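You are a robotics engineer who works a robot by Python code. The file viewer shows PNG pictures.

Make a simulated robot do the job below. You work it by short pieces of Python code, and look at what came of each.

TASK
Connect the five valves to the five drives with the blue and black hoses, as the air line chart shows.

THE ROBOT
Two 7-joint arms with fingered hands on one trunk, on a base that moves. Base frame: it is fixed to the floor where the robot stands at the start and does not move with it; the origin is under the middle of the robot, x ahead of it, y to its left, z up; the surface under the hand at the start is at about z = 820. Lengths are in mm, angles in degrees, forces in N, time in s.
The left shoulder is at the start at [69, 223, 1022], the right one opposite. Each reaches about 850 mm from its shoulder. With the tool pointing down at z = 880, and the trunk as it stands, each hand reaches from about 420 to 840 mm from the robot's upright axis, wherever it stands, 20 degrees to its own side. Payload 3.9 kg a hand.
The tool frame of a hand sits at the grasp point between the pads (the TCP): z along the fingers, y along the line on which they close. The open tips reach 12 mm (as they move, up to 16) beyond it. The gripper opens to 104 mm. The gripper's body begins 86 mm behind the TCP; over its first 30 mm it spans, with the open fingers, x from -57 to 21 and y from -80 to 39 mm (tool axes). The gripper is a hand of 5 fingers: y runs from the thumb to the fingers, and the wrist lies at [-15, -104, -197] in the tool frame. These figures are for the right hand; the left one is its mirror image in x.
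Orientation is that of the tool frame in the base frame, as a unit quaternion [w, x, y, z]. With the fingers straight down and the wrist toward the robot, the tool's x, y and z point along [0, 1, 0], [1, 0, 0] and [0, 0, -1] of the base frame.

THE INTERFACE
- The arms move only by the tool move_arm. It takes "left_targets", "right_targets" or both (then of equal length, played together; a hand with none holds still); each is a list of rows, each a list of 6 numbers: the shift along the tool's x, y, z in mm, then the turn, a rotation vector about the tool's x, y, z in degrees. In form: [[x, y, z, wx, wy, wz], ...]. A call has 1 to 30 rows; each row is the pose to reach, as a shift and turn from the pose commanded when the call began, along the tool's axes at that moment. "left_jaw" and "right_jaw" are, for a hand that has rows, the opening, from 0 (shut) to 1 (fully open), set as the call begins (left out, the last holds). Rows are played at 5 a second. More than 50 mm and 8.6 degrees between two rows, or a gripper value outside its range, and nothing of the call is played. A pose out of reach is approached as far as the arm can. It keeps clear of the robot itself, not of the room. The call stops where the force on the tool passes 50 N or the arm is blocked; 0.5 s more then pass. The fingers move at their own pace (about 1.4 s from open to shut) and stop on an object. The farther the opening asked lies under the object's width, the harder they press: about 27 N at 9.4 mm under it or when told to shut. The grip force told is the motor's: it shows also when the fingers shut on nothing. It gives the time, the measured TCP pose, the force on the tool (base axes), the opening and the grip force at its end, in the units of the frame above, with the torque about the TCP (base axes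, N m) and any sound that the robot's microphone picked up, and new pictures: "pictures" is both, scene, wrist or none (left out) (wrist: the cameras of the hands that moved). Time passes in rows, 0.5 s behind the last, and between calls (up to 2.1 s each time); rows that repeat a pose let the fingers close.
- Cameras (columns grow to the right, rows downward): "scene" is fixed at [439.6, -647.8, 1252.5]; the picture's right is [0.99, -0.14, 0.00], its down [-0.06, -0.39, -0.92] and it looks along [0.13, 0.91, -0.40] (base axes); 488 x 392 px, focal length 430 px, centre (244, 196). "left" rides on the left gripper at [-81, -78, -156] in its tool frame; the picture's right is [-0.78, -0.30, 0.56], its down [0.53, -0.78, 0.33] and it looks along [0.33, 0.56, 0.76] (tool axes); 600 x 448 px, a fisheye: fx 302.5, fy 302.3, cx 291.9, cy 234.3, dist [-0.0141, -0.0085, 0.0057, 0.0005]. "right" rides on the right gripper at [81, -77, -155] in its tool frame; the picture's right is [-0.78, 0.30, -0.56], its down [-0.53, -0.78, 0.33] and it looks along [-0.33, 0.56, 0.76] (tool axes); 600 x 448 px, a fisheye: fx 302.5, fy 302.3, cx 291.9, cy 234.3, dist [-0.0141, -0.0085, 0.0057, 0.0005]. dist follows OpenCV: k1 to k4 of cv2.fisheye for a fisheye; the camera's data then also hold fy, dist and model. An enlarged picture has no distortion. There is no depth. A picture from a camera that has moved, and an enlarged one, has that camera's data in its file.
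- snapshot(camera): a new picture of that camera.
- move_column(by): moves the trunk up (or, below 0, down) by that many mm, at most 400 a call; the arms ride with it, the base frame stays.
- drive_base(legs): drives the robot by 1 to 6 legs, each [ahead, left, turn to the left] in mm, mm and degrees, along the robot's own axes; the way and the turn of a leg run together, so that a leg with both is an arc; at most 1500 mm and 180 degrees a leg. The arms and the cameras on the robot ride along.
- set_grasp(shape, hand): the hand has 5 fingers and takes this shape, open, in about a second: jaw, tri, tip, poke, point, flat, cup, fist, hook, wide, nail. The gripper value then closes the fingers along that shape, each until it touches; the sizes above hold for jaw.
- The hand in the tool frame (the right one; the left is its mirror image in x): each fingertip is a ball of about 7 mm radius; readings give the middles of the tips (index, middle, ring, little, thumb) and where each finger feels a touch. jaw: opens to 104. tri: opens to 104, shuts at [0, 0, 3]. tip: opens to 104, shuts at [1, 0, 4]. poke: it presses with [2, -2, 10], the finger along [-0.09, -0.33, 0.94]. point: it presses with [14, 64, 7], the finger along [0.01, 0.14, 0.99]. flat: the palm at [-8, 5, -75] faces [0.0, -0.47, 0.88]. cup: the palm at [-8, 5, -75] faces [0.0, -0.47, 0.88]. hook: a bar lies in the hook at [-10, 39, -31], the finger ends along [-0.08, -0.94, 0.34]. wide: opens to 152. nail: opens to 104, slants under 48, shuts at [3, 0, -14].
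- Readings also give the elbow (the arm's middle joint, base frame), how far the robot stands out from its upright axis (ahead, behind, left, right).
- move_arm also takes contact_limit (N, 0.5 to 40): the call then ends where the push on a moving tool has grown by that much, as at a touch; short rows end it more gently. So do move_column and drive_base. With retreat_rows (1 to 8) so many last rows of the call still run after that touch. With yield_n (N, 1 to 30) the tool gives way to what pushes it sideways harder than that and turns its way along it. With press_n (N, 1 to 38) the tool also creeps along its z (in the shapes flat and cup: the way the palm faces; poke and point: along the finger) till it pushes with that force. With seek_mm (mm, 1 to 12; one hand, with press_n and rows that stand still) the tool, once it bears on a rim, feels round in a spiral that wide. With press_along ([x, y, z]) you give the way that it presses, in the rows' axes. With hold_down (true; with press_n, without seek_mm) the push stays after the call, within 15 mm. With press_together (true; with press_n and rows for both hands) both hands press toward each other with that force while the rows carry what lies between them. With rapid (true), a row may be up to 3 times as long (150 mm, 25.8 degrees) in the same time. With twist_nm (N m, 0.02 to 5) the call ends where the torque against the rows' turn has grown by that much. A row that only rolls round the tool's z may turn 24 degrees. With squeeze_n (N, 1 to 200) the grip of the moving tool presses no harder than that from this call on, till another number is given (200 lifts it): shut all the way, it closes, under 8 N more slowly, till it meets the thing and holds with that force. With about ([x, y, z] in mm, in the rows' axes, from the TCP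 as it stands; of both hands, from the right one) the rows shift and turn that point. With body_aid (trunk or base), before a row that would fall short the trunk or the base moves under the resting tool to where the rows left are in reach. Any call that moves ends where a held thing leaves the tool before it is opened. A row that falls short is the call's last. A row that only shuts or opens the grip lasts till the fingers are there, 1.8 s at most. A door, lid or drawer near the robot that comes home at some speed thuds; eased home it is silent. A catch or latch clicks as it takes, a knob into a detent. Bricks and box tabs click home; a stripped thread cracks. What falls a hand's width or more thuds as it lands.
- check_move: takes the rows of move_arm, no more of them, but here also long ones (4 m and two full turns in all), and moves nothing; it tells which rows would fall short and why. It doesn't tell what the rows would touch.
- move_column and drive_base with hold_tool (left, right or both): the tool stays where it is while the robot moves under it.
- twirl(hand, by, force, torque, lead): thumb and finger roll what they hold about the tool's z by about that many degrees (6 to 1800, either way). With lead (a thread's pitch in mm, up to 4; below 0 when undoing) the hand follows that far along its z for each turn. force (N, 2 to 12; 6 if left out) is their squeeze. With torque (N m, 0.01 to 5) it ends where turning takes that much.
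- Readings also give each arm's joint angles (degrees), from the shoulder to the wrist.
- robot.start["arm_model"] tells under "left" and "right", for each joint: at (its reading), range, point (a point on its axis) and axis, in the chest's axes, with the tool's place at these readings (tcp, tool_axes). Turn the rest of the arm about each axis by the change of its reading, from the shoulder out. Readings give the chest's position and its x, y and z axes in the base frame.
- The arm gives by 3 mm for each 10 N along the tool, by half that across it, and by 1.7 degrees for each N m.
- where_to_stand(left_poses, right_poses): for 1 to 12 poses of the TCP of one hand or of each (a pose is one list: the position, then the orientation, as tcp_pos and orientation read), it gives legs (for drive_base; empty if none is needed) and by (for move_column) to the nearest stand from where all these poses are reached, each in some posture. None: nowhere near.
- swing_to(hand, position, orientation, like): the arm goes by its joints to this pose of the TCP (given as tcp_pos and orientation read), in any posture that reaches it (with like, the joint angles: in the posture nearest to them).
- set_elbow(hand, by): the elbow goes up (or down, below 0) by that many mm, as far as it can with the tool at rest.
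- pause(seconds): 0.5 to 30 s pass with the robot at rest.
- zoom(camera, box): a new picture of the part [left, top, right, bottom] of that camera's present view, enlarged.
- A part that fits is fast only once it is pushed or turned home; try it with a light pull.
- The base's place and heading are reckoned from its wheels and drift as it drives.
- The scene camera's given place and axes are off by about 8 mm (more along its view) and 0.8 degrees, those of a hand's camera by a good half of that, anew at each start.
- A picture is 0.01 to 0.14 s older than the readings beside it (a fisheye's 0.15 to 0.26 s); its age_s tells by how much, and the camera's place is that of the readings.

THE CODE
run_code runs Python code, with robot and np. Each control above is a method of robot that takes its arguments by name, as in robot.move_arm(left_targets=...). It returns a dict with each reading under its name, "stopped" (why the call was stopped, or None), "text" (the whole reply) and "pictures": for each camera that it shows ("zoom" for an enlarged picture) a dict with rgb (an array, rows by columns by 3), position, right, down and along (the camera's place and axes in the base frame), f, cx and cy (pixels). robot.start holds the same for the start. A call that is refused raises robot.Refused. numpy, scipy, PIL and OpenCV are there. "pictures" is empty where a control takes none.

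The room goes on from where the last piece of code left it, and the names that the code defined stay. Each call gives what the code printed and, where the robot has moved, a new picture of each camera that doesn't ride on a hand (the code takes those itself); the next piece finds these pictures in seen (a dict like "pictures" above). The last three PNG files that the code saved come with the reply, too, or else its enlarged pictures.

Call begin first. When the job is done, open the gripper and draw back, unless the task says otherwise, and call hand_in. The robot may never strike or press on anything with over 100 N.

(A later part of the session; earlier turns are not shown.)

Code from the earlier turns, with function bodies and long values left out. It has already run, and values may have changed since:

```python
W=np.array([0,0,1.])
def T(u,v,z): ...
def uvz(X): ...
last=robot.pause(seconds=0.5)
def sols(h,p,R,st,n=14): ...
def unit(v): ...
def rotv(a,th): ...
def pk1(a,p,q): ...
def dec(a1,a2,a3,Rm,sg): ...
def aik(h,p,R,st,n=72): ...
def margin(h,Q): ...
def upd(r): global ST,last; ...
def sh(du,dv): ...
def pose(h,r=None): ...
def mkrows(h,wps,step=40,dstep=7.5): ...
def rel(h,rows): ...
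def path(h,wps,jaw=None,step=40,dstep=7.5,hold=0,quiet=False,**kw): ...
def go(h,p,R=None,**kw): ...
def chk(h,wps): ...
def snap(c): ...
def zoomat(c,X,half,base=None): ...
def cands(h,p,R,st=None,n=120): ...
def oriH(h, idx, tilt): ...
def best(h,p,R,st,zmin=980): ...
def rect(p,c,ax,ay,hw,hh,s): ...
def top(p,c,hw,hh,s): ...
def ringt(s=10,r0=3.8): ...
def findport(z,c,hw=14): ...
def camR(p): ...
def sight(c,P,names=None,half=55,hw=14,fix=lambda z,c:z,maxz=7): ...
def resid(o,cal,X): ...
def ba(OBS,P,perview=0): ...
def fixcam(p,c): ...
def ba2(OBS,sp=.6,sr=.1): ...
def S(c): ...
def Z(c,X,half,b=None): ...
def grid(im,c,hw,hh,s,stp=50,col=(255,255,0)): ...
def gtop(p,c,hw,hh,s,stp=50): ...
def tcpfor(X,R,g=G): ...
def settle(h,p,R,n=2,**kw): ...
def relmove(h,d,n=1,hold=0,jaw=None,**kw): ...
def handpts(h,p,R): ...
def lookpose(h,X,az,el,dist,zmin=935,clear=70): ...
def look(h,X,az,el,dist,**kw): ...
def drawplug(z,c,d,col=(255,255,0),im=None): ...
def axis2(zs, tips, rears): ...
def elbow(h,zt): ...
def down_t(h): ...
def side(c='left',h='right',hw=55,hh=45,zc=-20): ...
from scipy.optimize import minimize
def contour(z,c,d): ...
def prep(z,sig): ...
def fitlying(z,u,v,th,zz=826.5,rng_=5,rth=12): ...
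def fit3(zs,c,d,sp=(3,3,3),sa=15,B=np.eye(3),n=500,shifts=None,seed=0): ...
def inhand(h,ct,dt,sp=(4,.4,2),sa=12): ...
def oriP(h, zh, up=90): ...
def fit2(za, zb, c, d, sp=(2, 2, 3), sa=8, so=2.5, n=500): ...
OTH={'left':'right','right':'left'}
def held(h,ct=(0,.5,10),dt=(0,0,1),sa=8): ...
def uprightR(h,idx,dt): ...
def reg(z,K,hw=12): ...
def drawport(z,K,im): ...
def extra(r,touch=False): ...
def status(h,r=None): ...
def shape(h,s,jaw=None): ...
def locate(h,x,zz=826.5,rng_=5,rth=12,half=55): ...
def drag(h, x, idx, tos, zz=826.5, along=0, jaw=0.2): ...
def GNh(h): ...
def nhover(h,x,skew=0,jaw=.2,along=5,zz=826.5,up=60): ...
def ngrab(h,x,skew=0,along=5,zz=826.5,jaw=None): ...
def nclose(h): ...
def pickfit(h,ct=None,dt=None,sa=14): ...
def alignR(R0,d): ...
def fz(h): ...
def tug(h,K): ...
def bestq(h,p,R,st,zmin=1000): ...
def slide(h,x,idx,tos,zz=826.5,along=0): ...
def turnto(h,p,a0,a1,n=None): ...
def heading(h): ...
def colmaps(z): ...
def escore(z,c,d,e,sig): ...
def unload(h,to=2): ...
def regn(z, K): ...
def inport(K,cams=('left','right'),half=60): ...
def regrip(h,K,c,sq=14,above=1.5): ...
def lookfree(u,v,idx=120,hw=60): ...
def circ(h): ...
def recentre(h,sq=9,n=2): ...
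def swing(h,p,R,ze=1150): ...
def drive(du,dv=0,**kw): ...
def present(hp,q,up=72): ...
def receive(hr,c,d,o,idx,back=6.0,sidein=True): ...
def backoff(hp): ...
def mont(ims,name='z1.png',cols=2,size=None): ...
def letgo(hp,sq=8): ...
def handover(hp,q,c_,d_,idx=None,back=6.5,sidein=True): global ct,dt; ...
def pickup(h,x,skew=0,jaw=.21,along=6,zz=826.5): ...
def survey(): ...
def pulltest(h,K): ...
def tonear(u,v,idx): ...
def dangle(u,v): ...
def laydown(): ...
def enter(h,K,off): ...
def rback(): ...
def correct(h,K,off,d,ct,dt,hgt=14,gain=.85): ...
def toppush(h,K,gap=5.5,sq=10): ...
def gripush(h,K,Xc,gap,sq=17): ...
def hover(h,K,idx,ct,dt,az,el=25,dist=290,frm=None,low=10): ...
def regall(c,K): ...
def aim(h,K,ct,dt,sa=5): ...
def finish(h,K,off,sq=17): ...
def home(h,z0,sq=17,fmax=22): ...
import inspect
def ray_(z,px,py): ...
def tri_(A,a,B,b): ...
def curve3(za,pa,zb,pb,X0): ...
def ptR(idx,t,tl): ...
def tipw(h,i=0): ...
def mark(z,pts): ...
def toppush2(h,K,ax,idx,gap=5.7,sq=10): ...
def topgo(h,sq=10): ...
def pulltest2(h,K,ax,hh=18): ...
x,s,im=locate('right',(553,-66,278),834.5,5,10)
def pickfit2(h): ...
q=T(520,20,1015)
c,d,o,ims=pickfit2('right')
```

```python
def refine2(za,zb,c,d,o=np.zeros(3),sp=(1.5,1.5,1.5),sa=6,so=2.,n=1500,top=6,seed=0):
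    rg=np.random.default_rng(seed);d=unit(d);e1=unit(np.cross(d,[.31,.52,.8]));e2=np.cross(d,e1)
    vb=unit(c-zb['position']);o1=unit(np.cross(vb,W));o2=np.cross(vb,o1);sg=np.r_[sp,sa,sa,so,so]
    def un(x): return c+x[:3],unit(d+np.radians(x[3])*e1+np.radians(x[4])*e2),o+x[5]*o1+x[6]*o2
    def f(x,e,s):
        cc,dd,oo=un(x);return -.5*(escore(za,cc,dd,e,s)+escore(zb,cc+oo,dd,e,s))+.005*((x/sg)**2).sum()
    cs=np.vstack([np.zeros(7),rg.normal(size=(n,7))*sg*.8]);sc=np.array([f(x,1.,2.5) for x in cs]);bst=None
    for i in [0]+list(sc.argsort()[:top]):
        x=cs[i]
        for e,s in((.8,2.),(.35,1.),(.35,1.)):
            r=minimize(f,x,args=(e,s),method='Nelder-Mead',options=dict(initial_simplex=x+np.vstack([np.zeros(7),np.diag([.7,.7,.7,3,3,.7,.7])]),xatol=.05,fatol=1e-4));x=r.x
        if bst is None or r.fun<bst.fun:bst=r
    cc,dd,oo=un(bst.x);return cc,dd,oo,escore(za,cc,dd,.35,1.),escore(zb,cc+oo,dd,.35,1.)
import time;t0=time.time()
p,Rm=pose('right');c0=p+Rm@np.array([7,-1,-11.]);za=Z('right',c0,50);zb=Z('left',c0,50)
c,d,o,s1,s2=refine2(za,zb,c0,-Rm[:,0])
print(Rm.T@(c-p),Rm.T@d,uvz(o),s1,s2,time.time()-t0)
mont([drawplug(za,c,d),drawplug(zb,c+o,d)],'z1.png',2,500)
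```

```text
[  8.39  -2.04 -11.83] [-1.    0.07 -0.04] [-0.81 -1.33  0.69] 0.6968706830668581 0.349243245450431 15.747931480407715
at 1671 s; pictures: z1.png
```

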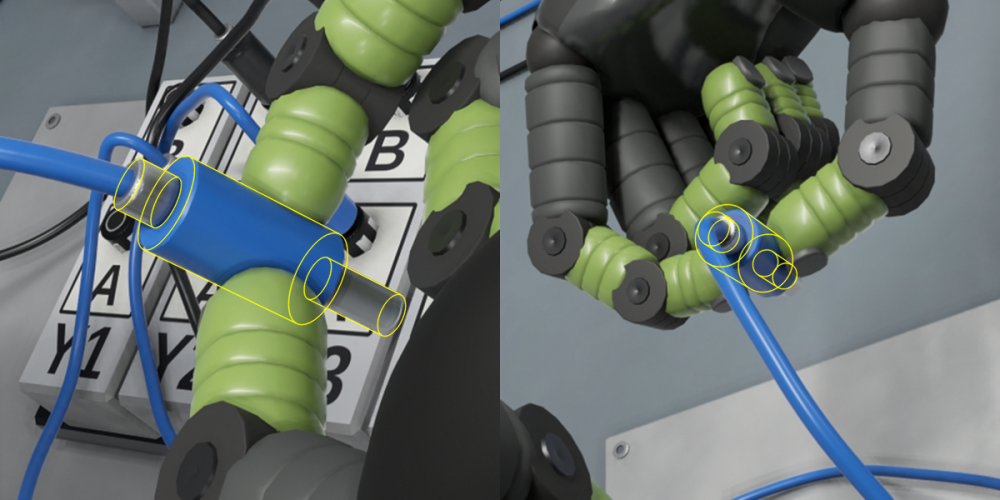

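```python
def pickfit2(h,xx=9):
    s=1 if h=='right' else -1;p,Rm=pose(h);c0=p+Rm@np.array([xx*s,-1.5,-11]);za=Z(h,c0,50);zb=Z(OTH[h],c0,50)
    c,d,o,s1,s2=refine2(za,zb,c0,-s*Rm[:,0],sp=(1.3,1.5,2.8),sa=6,n=2000)
    print('pick c',Rm.T@(c-p),'d',Rm.T@d,'world',uvz(c),uvz(d),'off',uvz(o),'scores %.2f %.2f'%(s1,s2))
    return c,d,o,[drawplug(za,c,d),drawplug(zb,c+o,d)]
def held2(h,ct=None,dt=(0,0,1),sa=7):
    cc,r=circ(h);ct=(cc[0]*.7,cc[1]*.6,10) if ct is None else ct
    p,Rm=pose(h);c=p+Rm@np.array(ct,float);za=Z(h,c,50);zb=Z(OTH[h],c,50)
    c,d,o,s1,s2=refine2(za,zb,c,Rm@np.array(dt,float),sp=(1,1,2.5),sa=sa,n=2000)
    ct,dt=Rm.T@(c-p),Rm.T@d
    print('held c',ct,'d',dt,'tip',ct+24.5*dt,'off',uvz(o),'scores %.2f %.2f'%(s1,s2))
    return ct,dt,[drawplug(za,c,d),drawplug(zb,c+o,d)]
def letgo(hp,sq=8):
    hr=OTH[hp];p,Rm=pose(hp)
    relmove(hp,T(0,0,-2),1,hold=3,jaw=.16)
    relmove(hp,T(0,0,-2),1,hold=2,jaw=.26)
    relmove(hp,-40*Rm[:,2]+[0,0,-6],4)
    relmove(hr,[0,0,0],1,hold=2,jaw=0,squeeze_n=sq);cc,r=circ(hr);print(status(hr),extra(last,True),'circ',cc.round(1),round(r,1))
    return held2(hr)
ok,ims=receive('left',c,d,o,182,5.5,True);print(ok)
if ok:
    ct,dt,i3=letgo('right');ims+=i3
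mont(ims,'z1.png',2,450)
```

```text
left uvz=[ 514.4   18.8 1058.4] F=[0.5 0.3 0. ] open=25.3 grip=0.0 q=[ 75  30 -50  89 102 -70 -39] elb=[ 313  372 1072]
recv fit [1.13 0.98 0.09] [ 0.04 -0.32 -0.95] 0.43 picker view [ 0.03 -0.28 -0.96] 0.56
  circ [-0.8  2.8] 11.8 4.6
left uvz=[ 517.8   14.3 1034.9] F=[ 0.1 -1.   0.9] open=4.6 grip=6.8 q=[ 72  29 -51  88 101 -69 -41] elb=[ 308  368 1062] left_touch: [[-7.7, 7.9, 7.1], [7.1, 5.8, 6.6], -, -, [0.0, -3.3, 3.2]] | right_touch: [[5.0, 5.4, -14.3], -, -, -, [4.2, -7.8, -15.3]]
True
left uvz=[ 517.9   14.2 1034.4] F=[ 0.  -0.  -0.1] open=3.6 grip=5.2 q=[ 72  29 -51  88 101 -69 -41] elb=[ 312  369 1060] left_touch: [[-6.0, 6.6, 4.5], [4.6, 4.8, 4.2], -, -, [0.1, -2.6, 3.4]] circ [-1.5  1.8] 11.0
held c [-0.35  1.8   8.48] d [-0.01 -0.05  1.  ] tip [-0.67  0.66 32.95] off [ 0.73 -0.25  0.06] scores 0.45 0.47
at 1685 s; pictures: scene, z1.png
```

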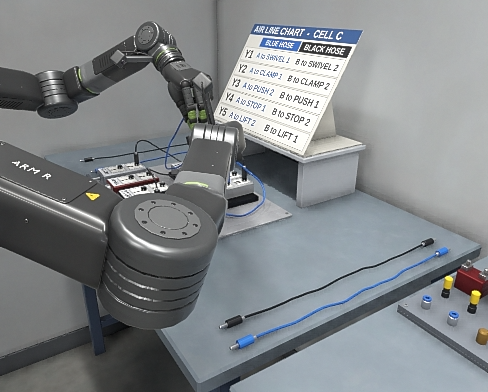

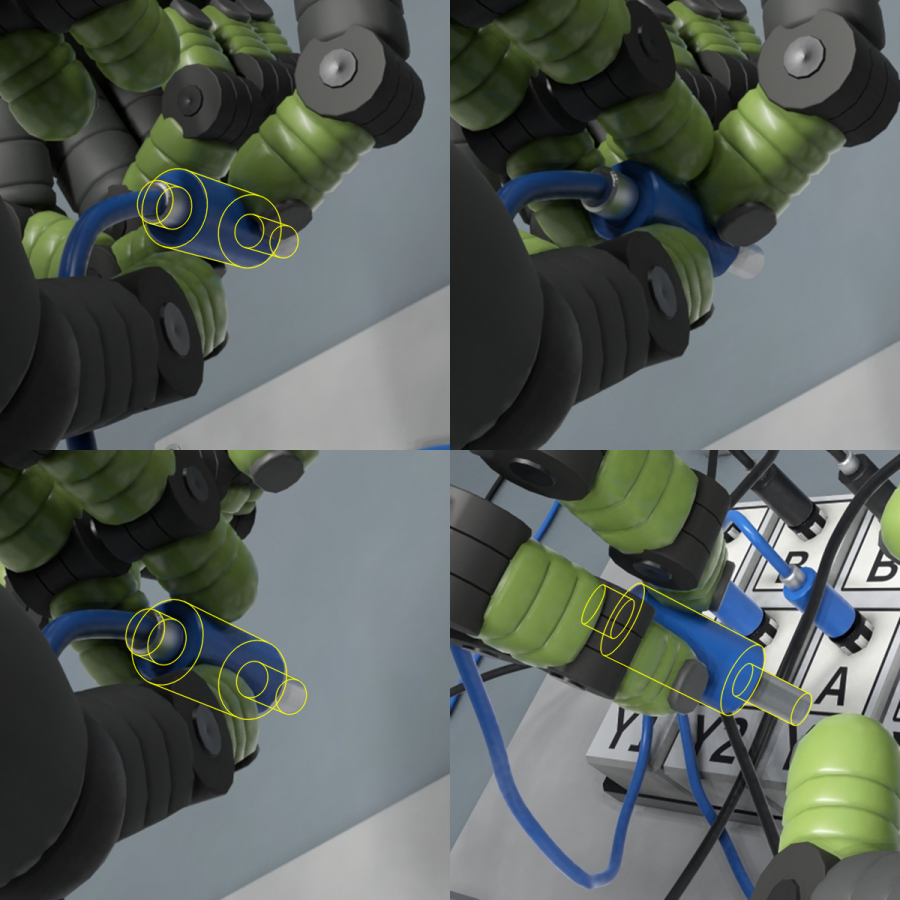

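```python
backoff('right');K='CLAMP1'
RL=uprightR('left',185,dt)
path('left',[(T(470,130,1040),RL),(T(430,270,1030),RL)],step=14);print(status('left'))
off,d,ct2,dt2,ims=hover('left',K,185,ct,dt,255,el=25)
mont(ims+[S('right'),S('left')],'z1.png',2,500)
```

```text
right uvz=[ 471.5 -168.5 1039.8] F=[-0.3  0.6  0.4] open=27.1 grip=0.0 q=[ 84  58 -64 117  78 -72  49] elb=[ 218 -494 1133]
left uvz=[ 431.7  269.8 1028.6] F=[ 1.5 -0.3  0.5] open=3.2 grip=5.6 q=[ 70  63 -46 100 114 -88 -48] elb=[ 183  508 1100]
left uvz=[438.3 311.2 920.3] F=[-0.2  0.2 -0.3] open=3.2 grip=5.6 q=[ 56  67 -48  95 112 -79 -64] elb=[ 154  518 1076] [-1.6  1.7]
right uvz=[ 528.6  162.5 1003.6] F=[-0.   0.2  0.6] open=27.1 grip=0.1 q=[ 68  19 -76  98  14 -18  26] elb=[ 318 -312 1021]
aim tip off [ 1.63 -1.37 15.45] own [ 0.98 -0.79 15.45] tilt [ 0.87 -0.79] port [-0.85 -1.09] [1.15 3.81] sc 0.94 0.93 0.33 0.38
at 1702 s; pictures: scene, z1.png
```

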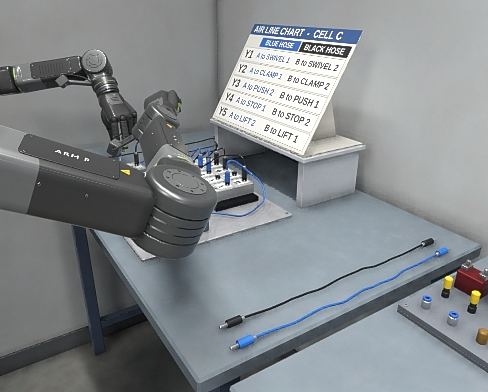

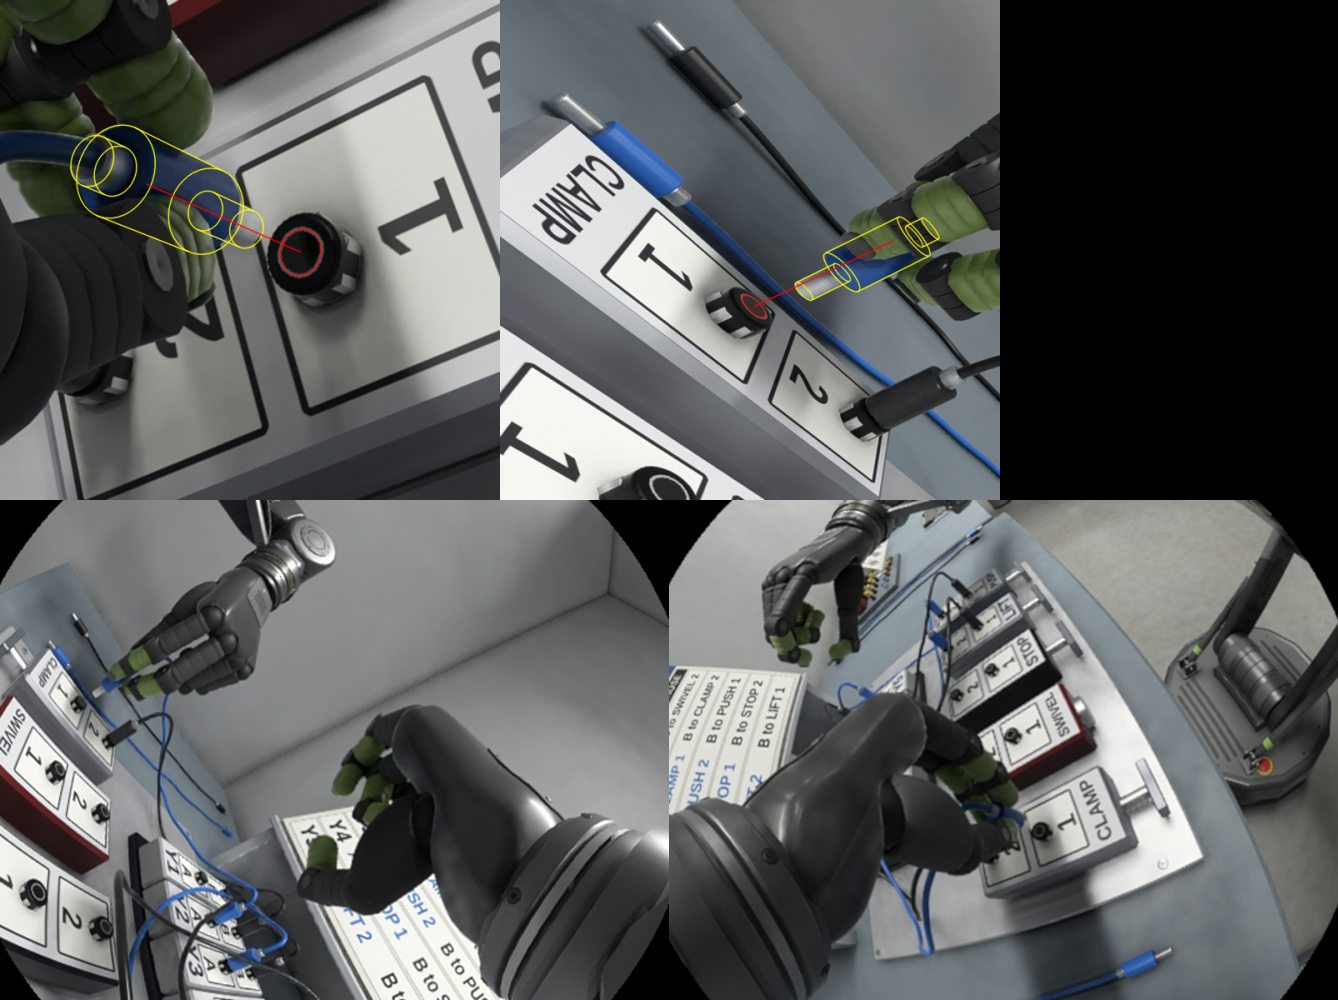

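```python
off,d,ct2,dt2,ims=correct('left',K,off,d,ct2,dt2,hgt=13,gain=.6)
if np.linalg.norm(off[:2])<3.5:
    ok,z0,i2=finish('left',K,off);ims+=i2;print(ok)
mont(ims,'z1.png',2,500)
```

```text
aim tip off [ 0.19 -0.81 12.15] own [ 0.7  -1.26 12.15] tilt [0.46 0.53] port [-1.7   2.26] [0.01 2.09] sc 0.95 0.95 0.33 0.37
enter 0.3:-0.2 1.1:1.4 4.0:3.2 5.3:5.0 5.7:5.4 7.2:6.8 9.4:10.7 [ 0.6 -0.5 10.7] [-1.7  2.1]
unloaded [ 1.54 -0.42  2.22] 3.4
  circ [-0.1  1.4] 11.3 3.0
left uvz=[435.7 311.5 894.4] F=[ 0.  -0.2  0.2] open=3.0 grip=6.7 q=[ 56  66 -51  95 109 -78 -64] elb=[ 155  517 1075] left_touch: [[-6.4, 3.9, 3.7], [4.3, 5.2, 4.6], -, -, [0.9, -5.5, 2.6]]
   >> heard: snap
home 6.9:3.7(1) 8.4:7.6(0) 8.9:11.2(1) 9.4:11.7(2) 9.4:12.6(1) 12.1:14.3(1)
snap True
tug [-0.1 -0.5 -4.9] rise 4.4 2.5
left uvz=[435.7 315.  998.6] F=[ 0.8 -1.2  0.3] open=23.4 grip=0.2 q=[ 66  65 -46  95 112 -90 -56] elb=[ 171  515 1098]
True
at 1733 s; pictures: scene, z1.png
```

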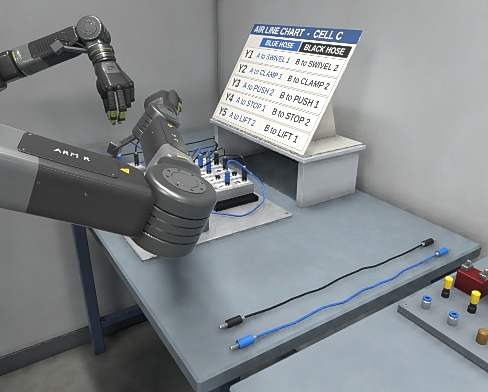

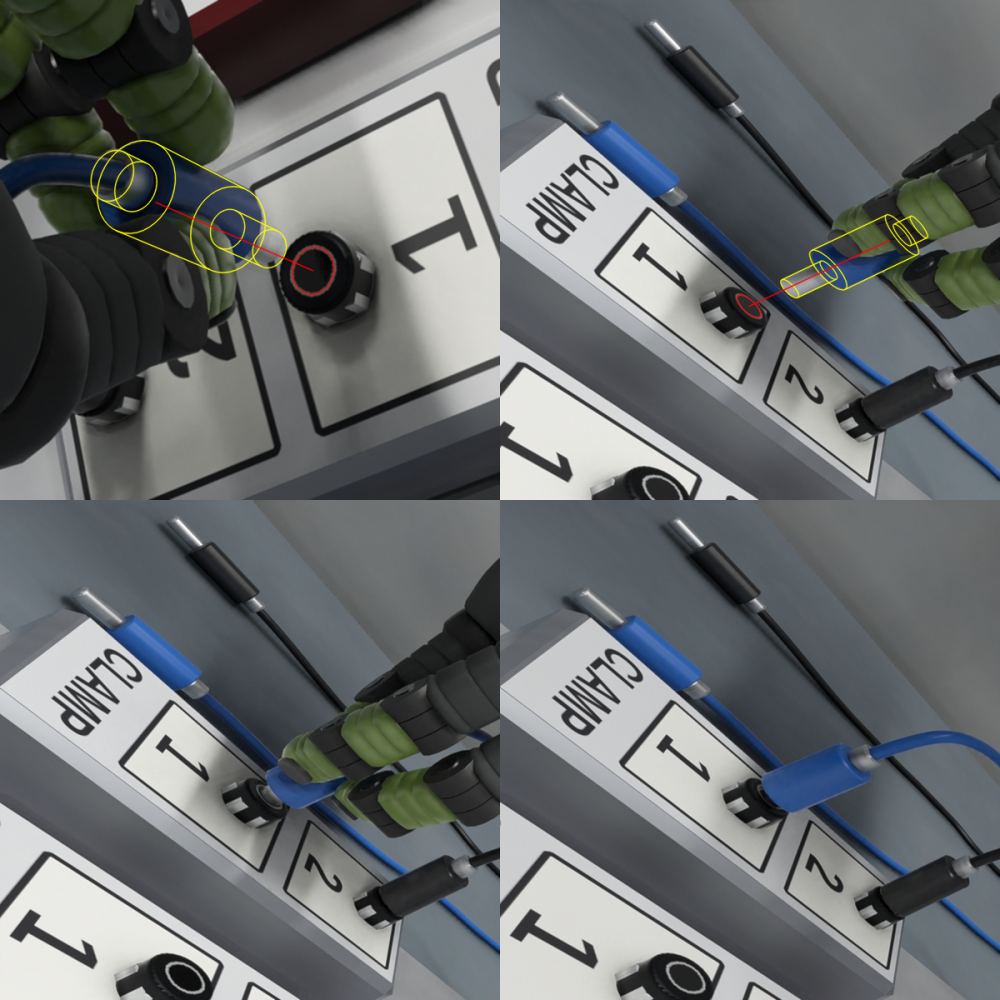

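```python
go('left',T(500,300,1100),oriH('left',205,0))
rback()
im=survey()
sc=S('scene')
def floorpt(z,px,py,zz=0):
    r=np.array(z['along'])+np.array(z['right'])*(px-z['cx'])/z['f']+np.array(z['down'])*(py-z['cy'])/z['f']
    return uvz(np.array(z['position'])+r*(zz-z['position'][2])/r[2]).round(0)
zz_=robot.zoom(camera='scene',box=[0,272,150,392])['pictures']['zoom']
mont([im,zz_],'z1.png',2,650)
print(floorpt(sc,45,155,820),floorpt(sc,210,135,820))
print({k:v for k,v in last.items() if 'stand' in k or 'robot' in k})
```

```text
right uvz=[ 499.6 -170.  1047.1] F=[-0.9  0.1  0.3] open=27.1 grip=0.0 q=[ 90  49 -69 114  66 -85  52] elb=[ 260 -459 1153]
[309. 710. 820.] [880. 637. 820.]
{'robot x, y, heading': [9.8, 2.6, 24.2], 'stands out': [654.0, 383.0, 560.0, 321.0]}
at 1741 s; pictures: scene, z1.png
```

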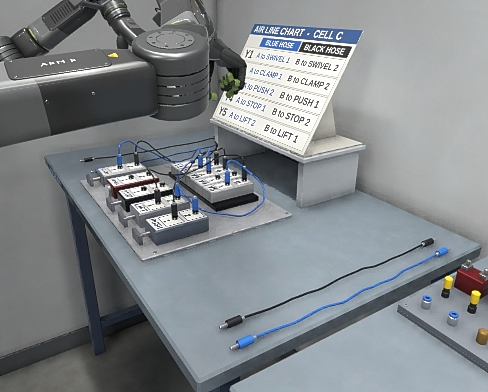

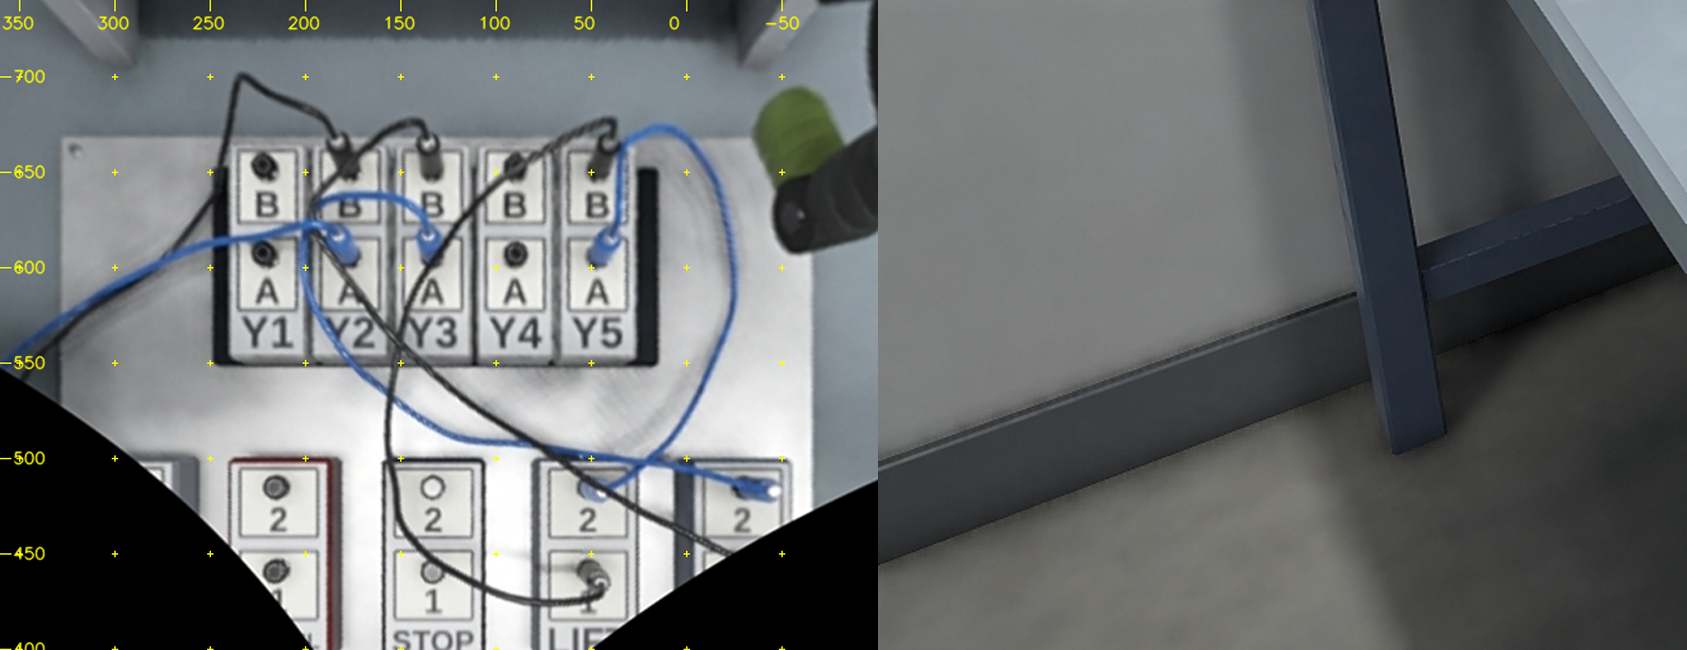

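```python
k=150/812
for px,py in((0,563),(490,381),(810,265),(518,454)):
    print(floorpt(sc,px*k,272+py*k))
rback()
go('left',T(520,400,1090),oriH('left',250,0));print(status('left'))
b=S('left')
mont([b,gtop(b,T(600,470,823),250,330,1.0)],'z1.png',2,650)
```

```text
[ 17. 738.   0.]
[348. 737.   0.]
[602. 733.   0.]
[345. 649.   0.]
right uvz=[ 501.8 -170.3 1050.9] F=[-1.3  0.6 -0.6] open=27.1 grip=0.2 q=[ 92  48 -69 113  67 -86  52] elb=[ 267 -456 1153]
left uvz=[ 518.1  399.5 1089. ] F=[-1.2 -0.5  0.2] open=23.4 grip=0.0 q=[ 83  68 -51  90  86 -83   0] elb=[ 169  521 1137]
at 1746 s; pictures: scene, z1.png
```

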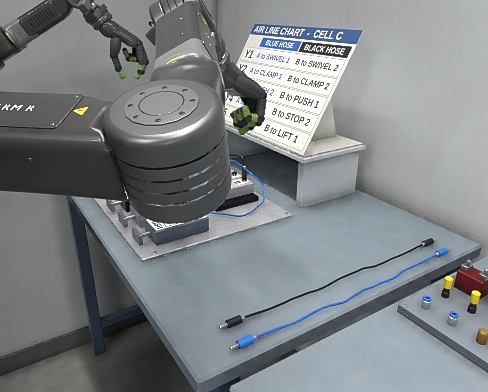

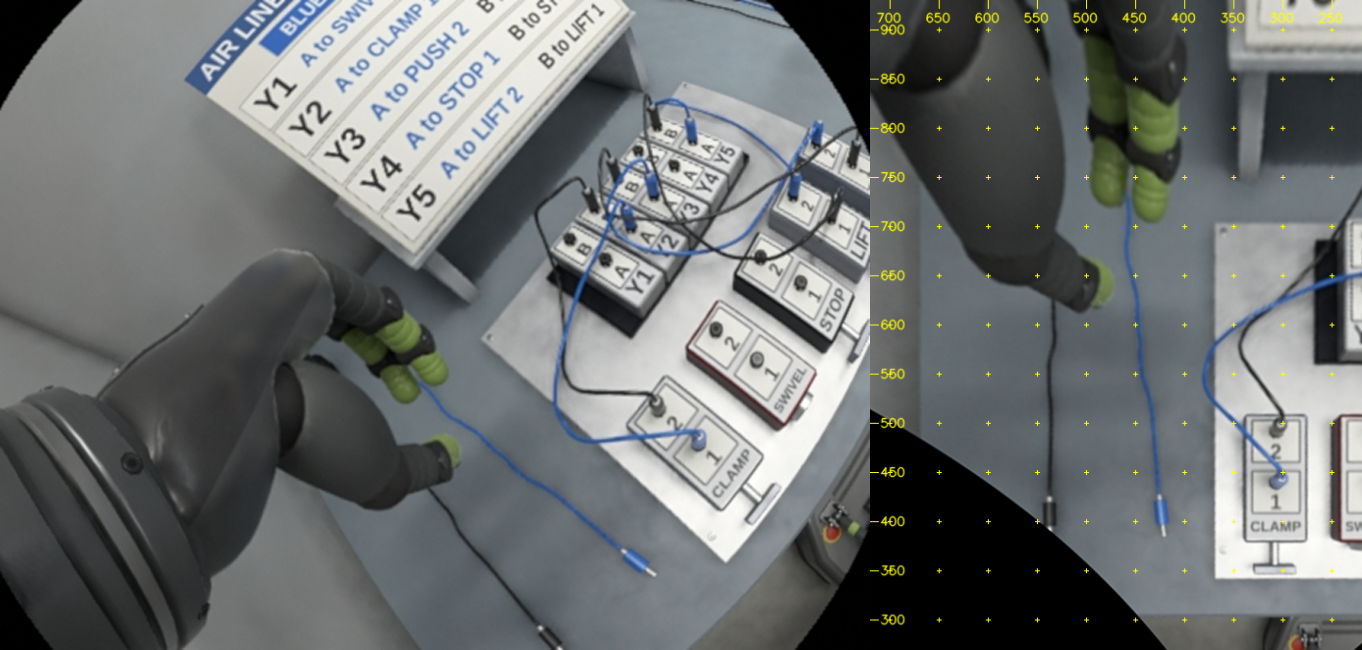

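```python
print(ST)
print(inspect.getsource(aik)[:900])
for nm,(u_,v_,z_) in dict(Y1B=(660,-124,900),Y1A=(612,-124,900),S2=(484,-120,892),S1=(437,-120,892)).items():
    print(nm,[(i,int(bestq('left',T(u_,v_,z_),oriH('left',i,0),ST)[0])) for i in (150,165,180,195,210,225,240)])
for (u_,v_) in ((412,-317),(410,-430),(430,-380)):
    print(u_,v_,[(i,int(bestq('right',T(u_-8,v_,813),oriH('right',i,0),ST)[0])) for i in (0,10,20,30,45,160,180)])
```

```text
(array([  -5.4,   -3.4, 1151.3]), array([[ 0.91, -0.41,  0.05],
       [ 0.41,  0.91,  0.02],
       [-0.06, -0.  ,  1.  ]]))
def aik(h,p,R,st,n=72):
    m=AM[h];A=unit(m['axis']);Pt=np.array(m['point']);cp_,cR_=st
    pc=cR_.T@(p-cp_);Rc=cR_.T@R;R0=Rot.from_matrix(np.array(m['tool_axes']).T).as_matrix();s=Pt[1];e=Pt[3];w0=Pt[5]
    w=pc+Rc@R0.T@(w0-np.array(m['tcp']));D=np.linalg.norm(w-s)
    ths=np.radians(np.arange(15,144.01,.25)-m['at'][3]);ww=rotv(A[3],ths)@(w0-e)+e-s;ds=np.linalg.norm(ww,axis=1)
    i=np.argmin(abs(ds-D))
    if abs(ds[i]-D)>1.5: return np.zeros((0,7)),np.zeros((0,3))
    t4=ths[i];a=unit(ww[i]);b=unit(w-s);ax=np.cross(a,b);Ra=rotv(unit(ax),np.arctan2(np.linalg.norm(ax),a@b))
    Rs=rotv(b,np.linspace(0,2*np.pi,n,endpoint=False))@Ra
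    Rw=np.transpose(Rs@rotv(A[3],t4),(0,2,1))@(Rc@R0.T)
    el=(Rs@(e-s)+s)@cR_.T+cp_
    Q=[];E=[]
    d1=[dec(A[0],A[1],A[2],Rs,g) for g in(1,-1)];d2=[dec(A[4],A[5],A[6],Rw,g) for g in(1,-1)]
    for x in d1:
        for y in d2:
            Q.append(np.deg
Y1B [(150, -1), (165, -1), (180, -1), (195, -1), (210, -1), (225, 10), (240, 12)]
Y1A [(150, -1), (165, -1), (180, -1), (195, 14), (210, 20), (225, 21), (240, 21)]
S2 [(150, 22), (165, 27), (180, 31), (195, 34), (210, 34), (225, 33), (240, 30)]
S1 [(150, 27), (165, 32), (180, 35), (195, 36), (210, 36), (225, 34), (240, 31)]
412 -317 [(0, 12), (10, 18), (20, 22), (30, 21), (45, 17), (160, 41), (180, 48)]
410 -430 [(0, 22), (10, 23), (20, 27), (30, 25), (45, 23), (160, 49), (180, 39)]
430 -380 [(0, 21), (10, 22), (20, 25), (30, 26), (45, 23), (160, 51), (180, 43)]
at 1746 s; pictures: none, as the robot has not moved
```

```python
go('left',T(500,300,1100),oriH('left',205,0))
path('right',[(T(440,-280,1000),oriH('right',140,0)),(T(410,-335,940),oriH('right',180,0))]);print(status('right'))
COL='black'
x,s,im=locate('right',(396,-338,180),826.5,8,12)
assert s>.45
im1=slide('right',x,180,[(x[0]+6,x[1]+30,190),(x[0]+20,x[1]+68,190)])
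x,s,im2=locate('right',(x[0]+19,x[1]+68,187),826.5,8,15)
mont([im,im1,im2],'z1.png',3,450)
```

```text
right uvz=[ 406.3 -336.   940.6] F=[0.6 0.4 0.4] open=27.1 grip=0.1 q=[ 68  74 -62  98 118 -81 -70] elb=[ 134 -536 1114]
plug [ 395.8 -337.2  179. ] score 0.58
plug [ 395.4 -338.   177.1] score 0.38
right uvz=[ 396.5 -337.8  834. ] F=[ 0.2 -0.4  2.2] open=8.4 grip=4.8 q=[ 58  73 -69  96 116 -68 -79] elb=[ 126 -531 1094]
right uvz=[ 416.4 -267.2  834.8] F=[-0.5 -1.1  3. ] open=9.8 grip=5.1 q=[ 61  62 -68  95 111 -72 -77] elb=[ 179 -504 1070]
plug [ 412.9 -262.9  179.9] score 0.49
at 1769 s; pictures: scene, z1.png
```

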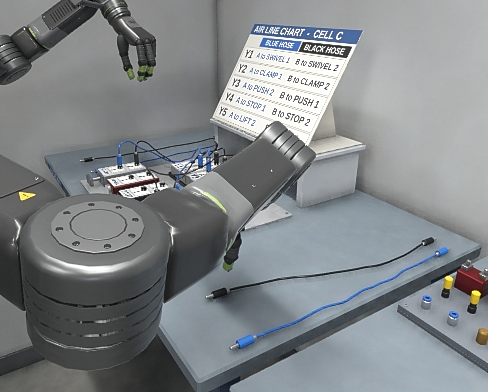

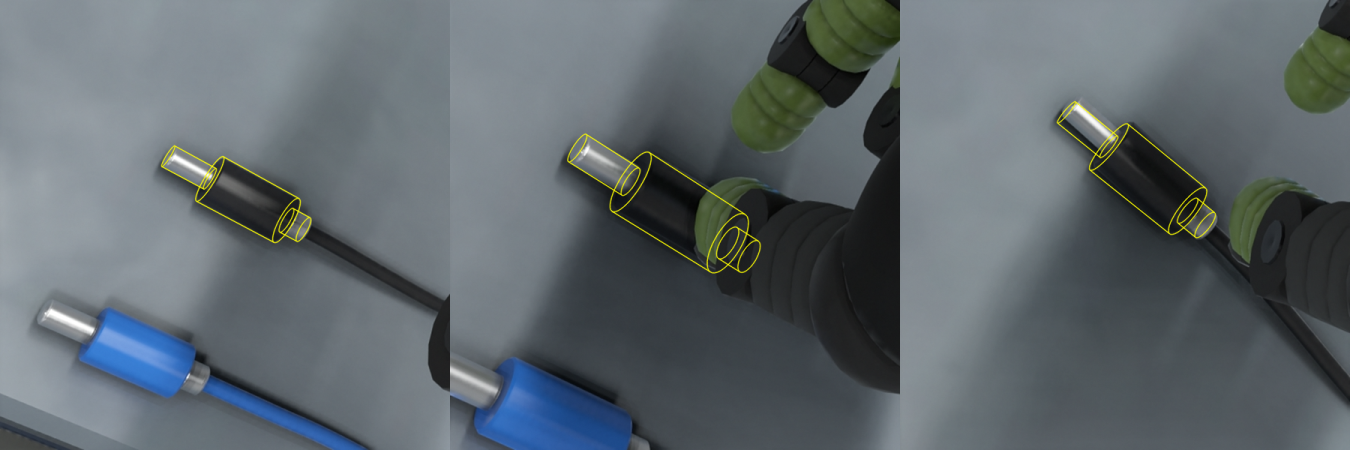

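```python
u,v=x[0],x[1];x=np.array([x[0],x[1],177.])
go('right',T(440,-250,980),oriH('right',140,0))
tonear(u-5,v,14)
c_,d_,ims=pickup('right',x,skew=14,jaw=.19,along=5)
mont(ims,'z1.png',2,450)
```

```text
right uvz=[ 412.3 -263.4  926.8] F=[-0.1 -0.4  0.8] open=17.5 grip=0.1 q=[ 106   45 -112  121   74 -107  150] elb=[ 271 -442 1203]
right uvz=[ 406.  -262.8  835.1] F=[ 0.1  0.1 -0.6] open=19.9 grip=0.0 q=[  96   42 -118  117   66 -100  158] elb=[ 288 -432 1160]
plug [ 412.9 -264.8  177.1] score 0.37
plug [ 413.4 -264.6  176.8] score 0.39
   >> stopped in row 10 (right hand): contact
right uvz=[ 405.9 -266.6  813.4] F=[ 0.1 -0.   1.2] open=19.9 grip=0.1 q=[  93   41 -119  116   62  -99  159] elb=[ 290 -426 1143] STOP right_touch: [[7.2, 12.8, -7.0], -, -, -, -] | stopped in row 10 (right hand): contact
right uvz=[ 404.6 -266.4  812.6] F=[ 0.6 -0.2  2.5] open=9.1 grip=5.2 q=[  93   41 -119  116   62  -99  159] elb=[ 290 -426 1143] right_touch: [[4.9, 8.4, -11.7], -, -, -, [1.4, -6.5, -15.1]]
right uvz=[ 405.1 -267.7  821.7] F=[ 0.1 -0.1 -0.2] open=7.5 grip=12.8 q=[  94   42 -118  116   63 -100  159] elb=[ 287 -428 1151] right_touch: [[4.3, 5.5, -14.2], -, -, -, [2.0, -7.3, -14.5]]
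inhand [ 5.92 -1.43 -9.77] [-1.   -0.02 -0.08] 0.43
at 1792 s; pictures: scene, z1.png
```

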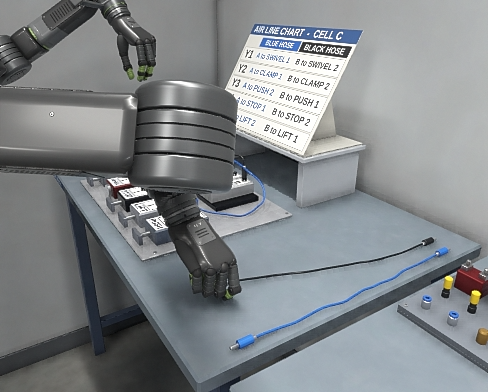

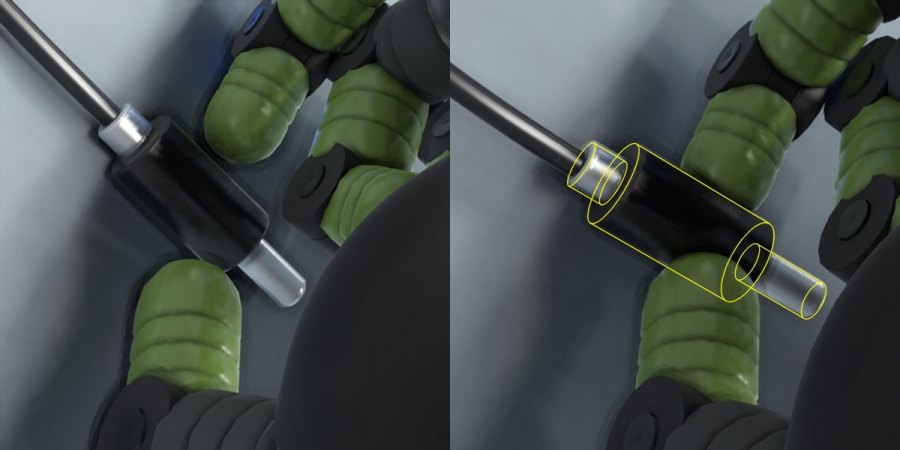

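```python
dangle(u-5,v)
upd(robot.pause(seconds=5))
ims=[]
for i in range(3):
    ims.append(robot.zoom(camera='scene',box=[200,130,400,290])['pictures']['zoom']);upd(robot.pause(seconds=.5))
mont(ims,'z1.png',3,380)
```

```text
right uvz=[ 590.7 -274.3 1288.3] F=[ 0.1 -0.1 -0.2] open=7.5 grip=13.1 q=[131  35 -93  61  89 -90  30] elb=[ 252 -398 1324]
at 1809 s; pictures: scene, z1.png
```

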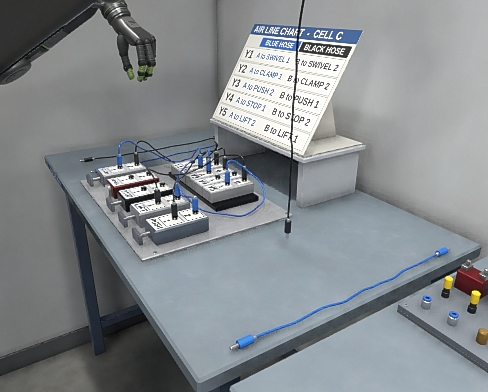

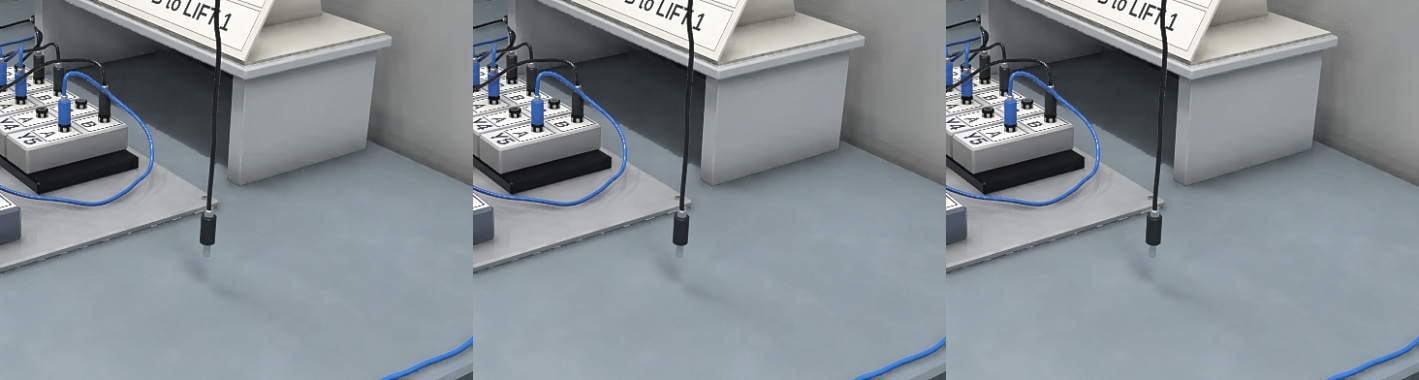

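```python
p0,R=pose('right')
go('right',p0+T(-30,-30,0),R,step=3,hold=12)
laydown();print(status('right'))
s1=robot.zoom(camera='scene',box=[200,130,400,290])['pictures']['zoom']
q=T(520,50,1020)
go('left',T(500,240,1090),oriH('left',200,0),jaw=.25)
ok=present('right',q)
go('left',q+T(-15,125,70),oriH('left',200,0),jaw=.25)
c,d,o,ims=pickfit2('right',7)
mont([s1]+ims,'z1.png',3,450)
```

```text
right uvz=[ 549.9 -195.3 1191.7] F=[-0.9 -0.1  0. ] open=6.8 grip=13.4 q=[128  40 -96  90  86 -84  54] elb=[ 250 -419 1300]
right uvz=[ 519.1   51.9 1022.1] F=[-0.2 -0.2 -0.2] open=6.7 grip=13.1 q=[ 74  39 -81 105  48 -17 108] elb=[ 289 -416 1071]
pick c [ 10.63  -1.54 -11.11] d [-1.   -0.01 -0.07] world [ 517.83   43.53 1035.13] [ 0.02 -0.37 -0.93] off [-0.65  0.38 -0.67] scores 0.59 0.48
at 1829 s; pictures: scene, z1.png
```

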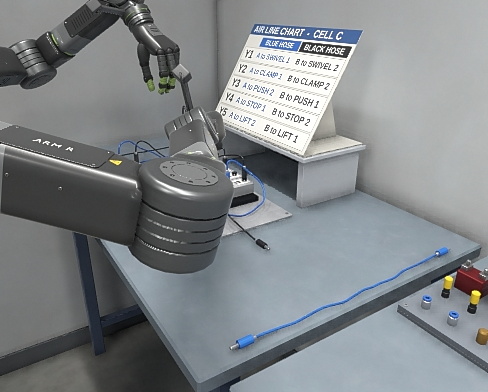

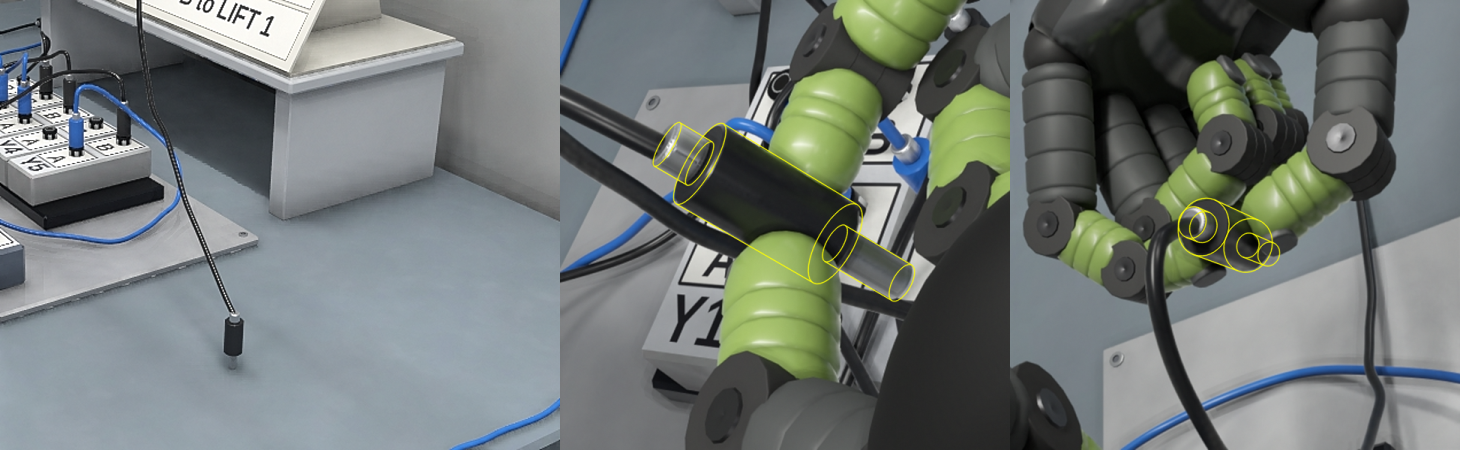

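```python
ok,ims=receive('left',c,d,o,182,5.0,True);print(ok)
if ok:
    ct,dt,i3=letgo('right');ims+=i3
mont(ims,'z1.png',2,450)
```

```text
left uvz=[ 514.9   57.3 1062.2] F=[-0.   0.2  0.3] open=26.8 grip=0.0 q=[ 73  32 -46  84 108 -76 -42] elb=[ 303  383 1067]
recv fit [ 1.29 -2.28 -0.34] [ 0.03 -0.38 -0.92] 0.48 picker view [ 0.02 -0.38 -0.92] 0.56
  circ [-1.  -1.8] 11.2 0.0
left uvz=[ 520.2   43.8 1042.8] F=[-0.2 -0.3  1. ] open=0.0 grip=8.3 q=[ 72  31 -48  84 107 -74 -43] elb=[ 307  379 1060] left_touch: [[-6.8, 2.5, 5.5], [7.1, 1.3, 6.6], -, -, [0.1, -6.9, 2.9]] | right_touch: [[4.3, 5.2, -15.2], -, -, -, [3.1, -8.0, -14.9]]
True
left uvz=[ 520.5   43.5 1044. ] F=[ 0.2  0.1 -0.3] open=0.0 grip=8.4 q=[ 72  31 -48  84 107 -74 -43] elb=[ 304  376 1061] left_touch: [[-6.7, 1.9, 4.7], [4.9, 1.5, 3.8], -, -, [1.4, -7.3, 2.8]] circ [-0.8 -1.7] 11.2
held c [ 0.39 -2.98 11.75] d [-0.06 -0.01  1.  ] tip [-1.18 -3.26 36.2 ] off [-1.24  0.66  0.2 ] scores 0.35 0.49
at 1846 s; pictures: scene, z1.png
```

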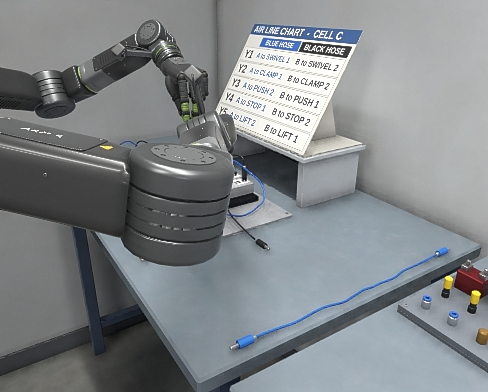

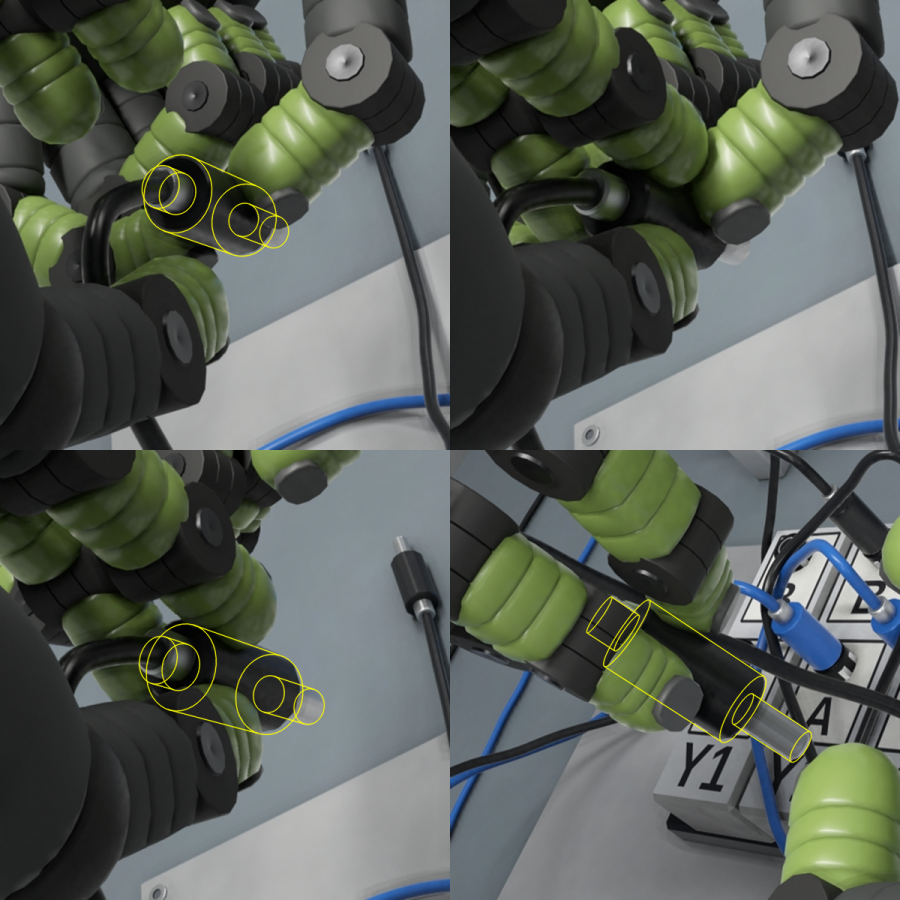

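```python
backoff('right');K='Y4B'
off,d,ct2,dt2,ims=hover('left',K,210,ct,dt,240,el=28,frm=T(18,16,0),low=5)
mont(ims+[S('right'),S('left')],'z1.png',2,500)
```

```text
right uvz=[ 470.5 -135.5 1038. ] F=[ 1.1 -0.5  0.2] open=27.3 grip=0.1 q=[ 85  53 -66 118  74 -74  54] elb=[ 241 -473 1130]
left uvz=[661.3  87.1 927.3] F=[-0.1 -0.3 -0.1] open=0.0 grip=6.8 q=[ 78  19 -61  54  81 -66 -34] elb=[ 338  310 1084] [-0.1 -0.8]
no look pose
aim tip off [-1.54 -1.09 14.15] own [-5.23 -0.07 14.15] tilt [-11.98  -2.39] port [ 0.94 -0.76] [ 0.47 -0.13] sc 0.47 0.93 0.39 0.28
at 1859 s; pictures: scene, z1.png
```

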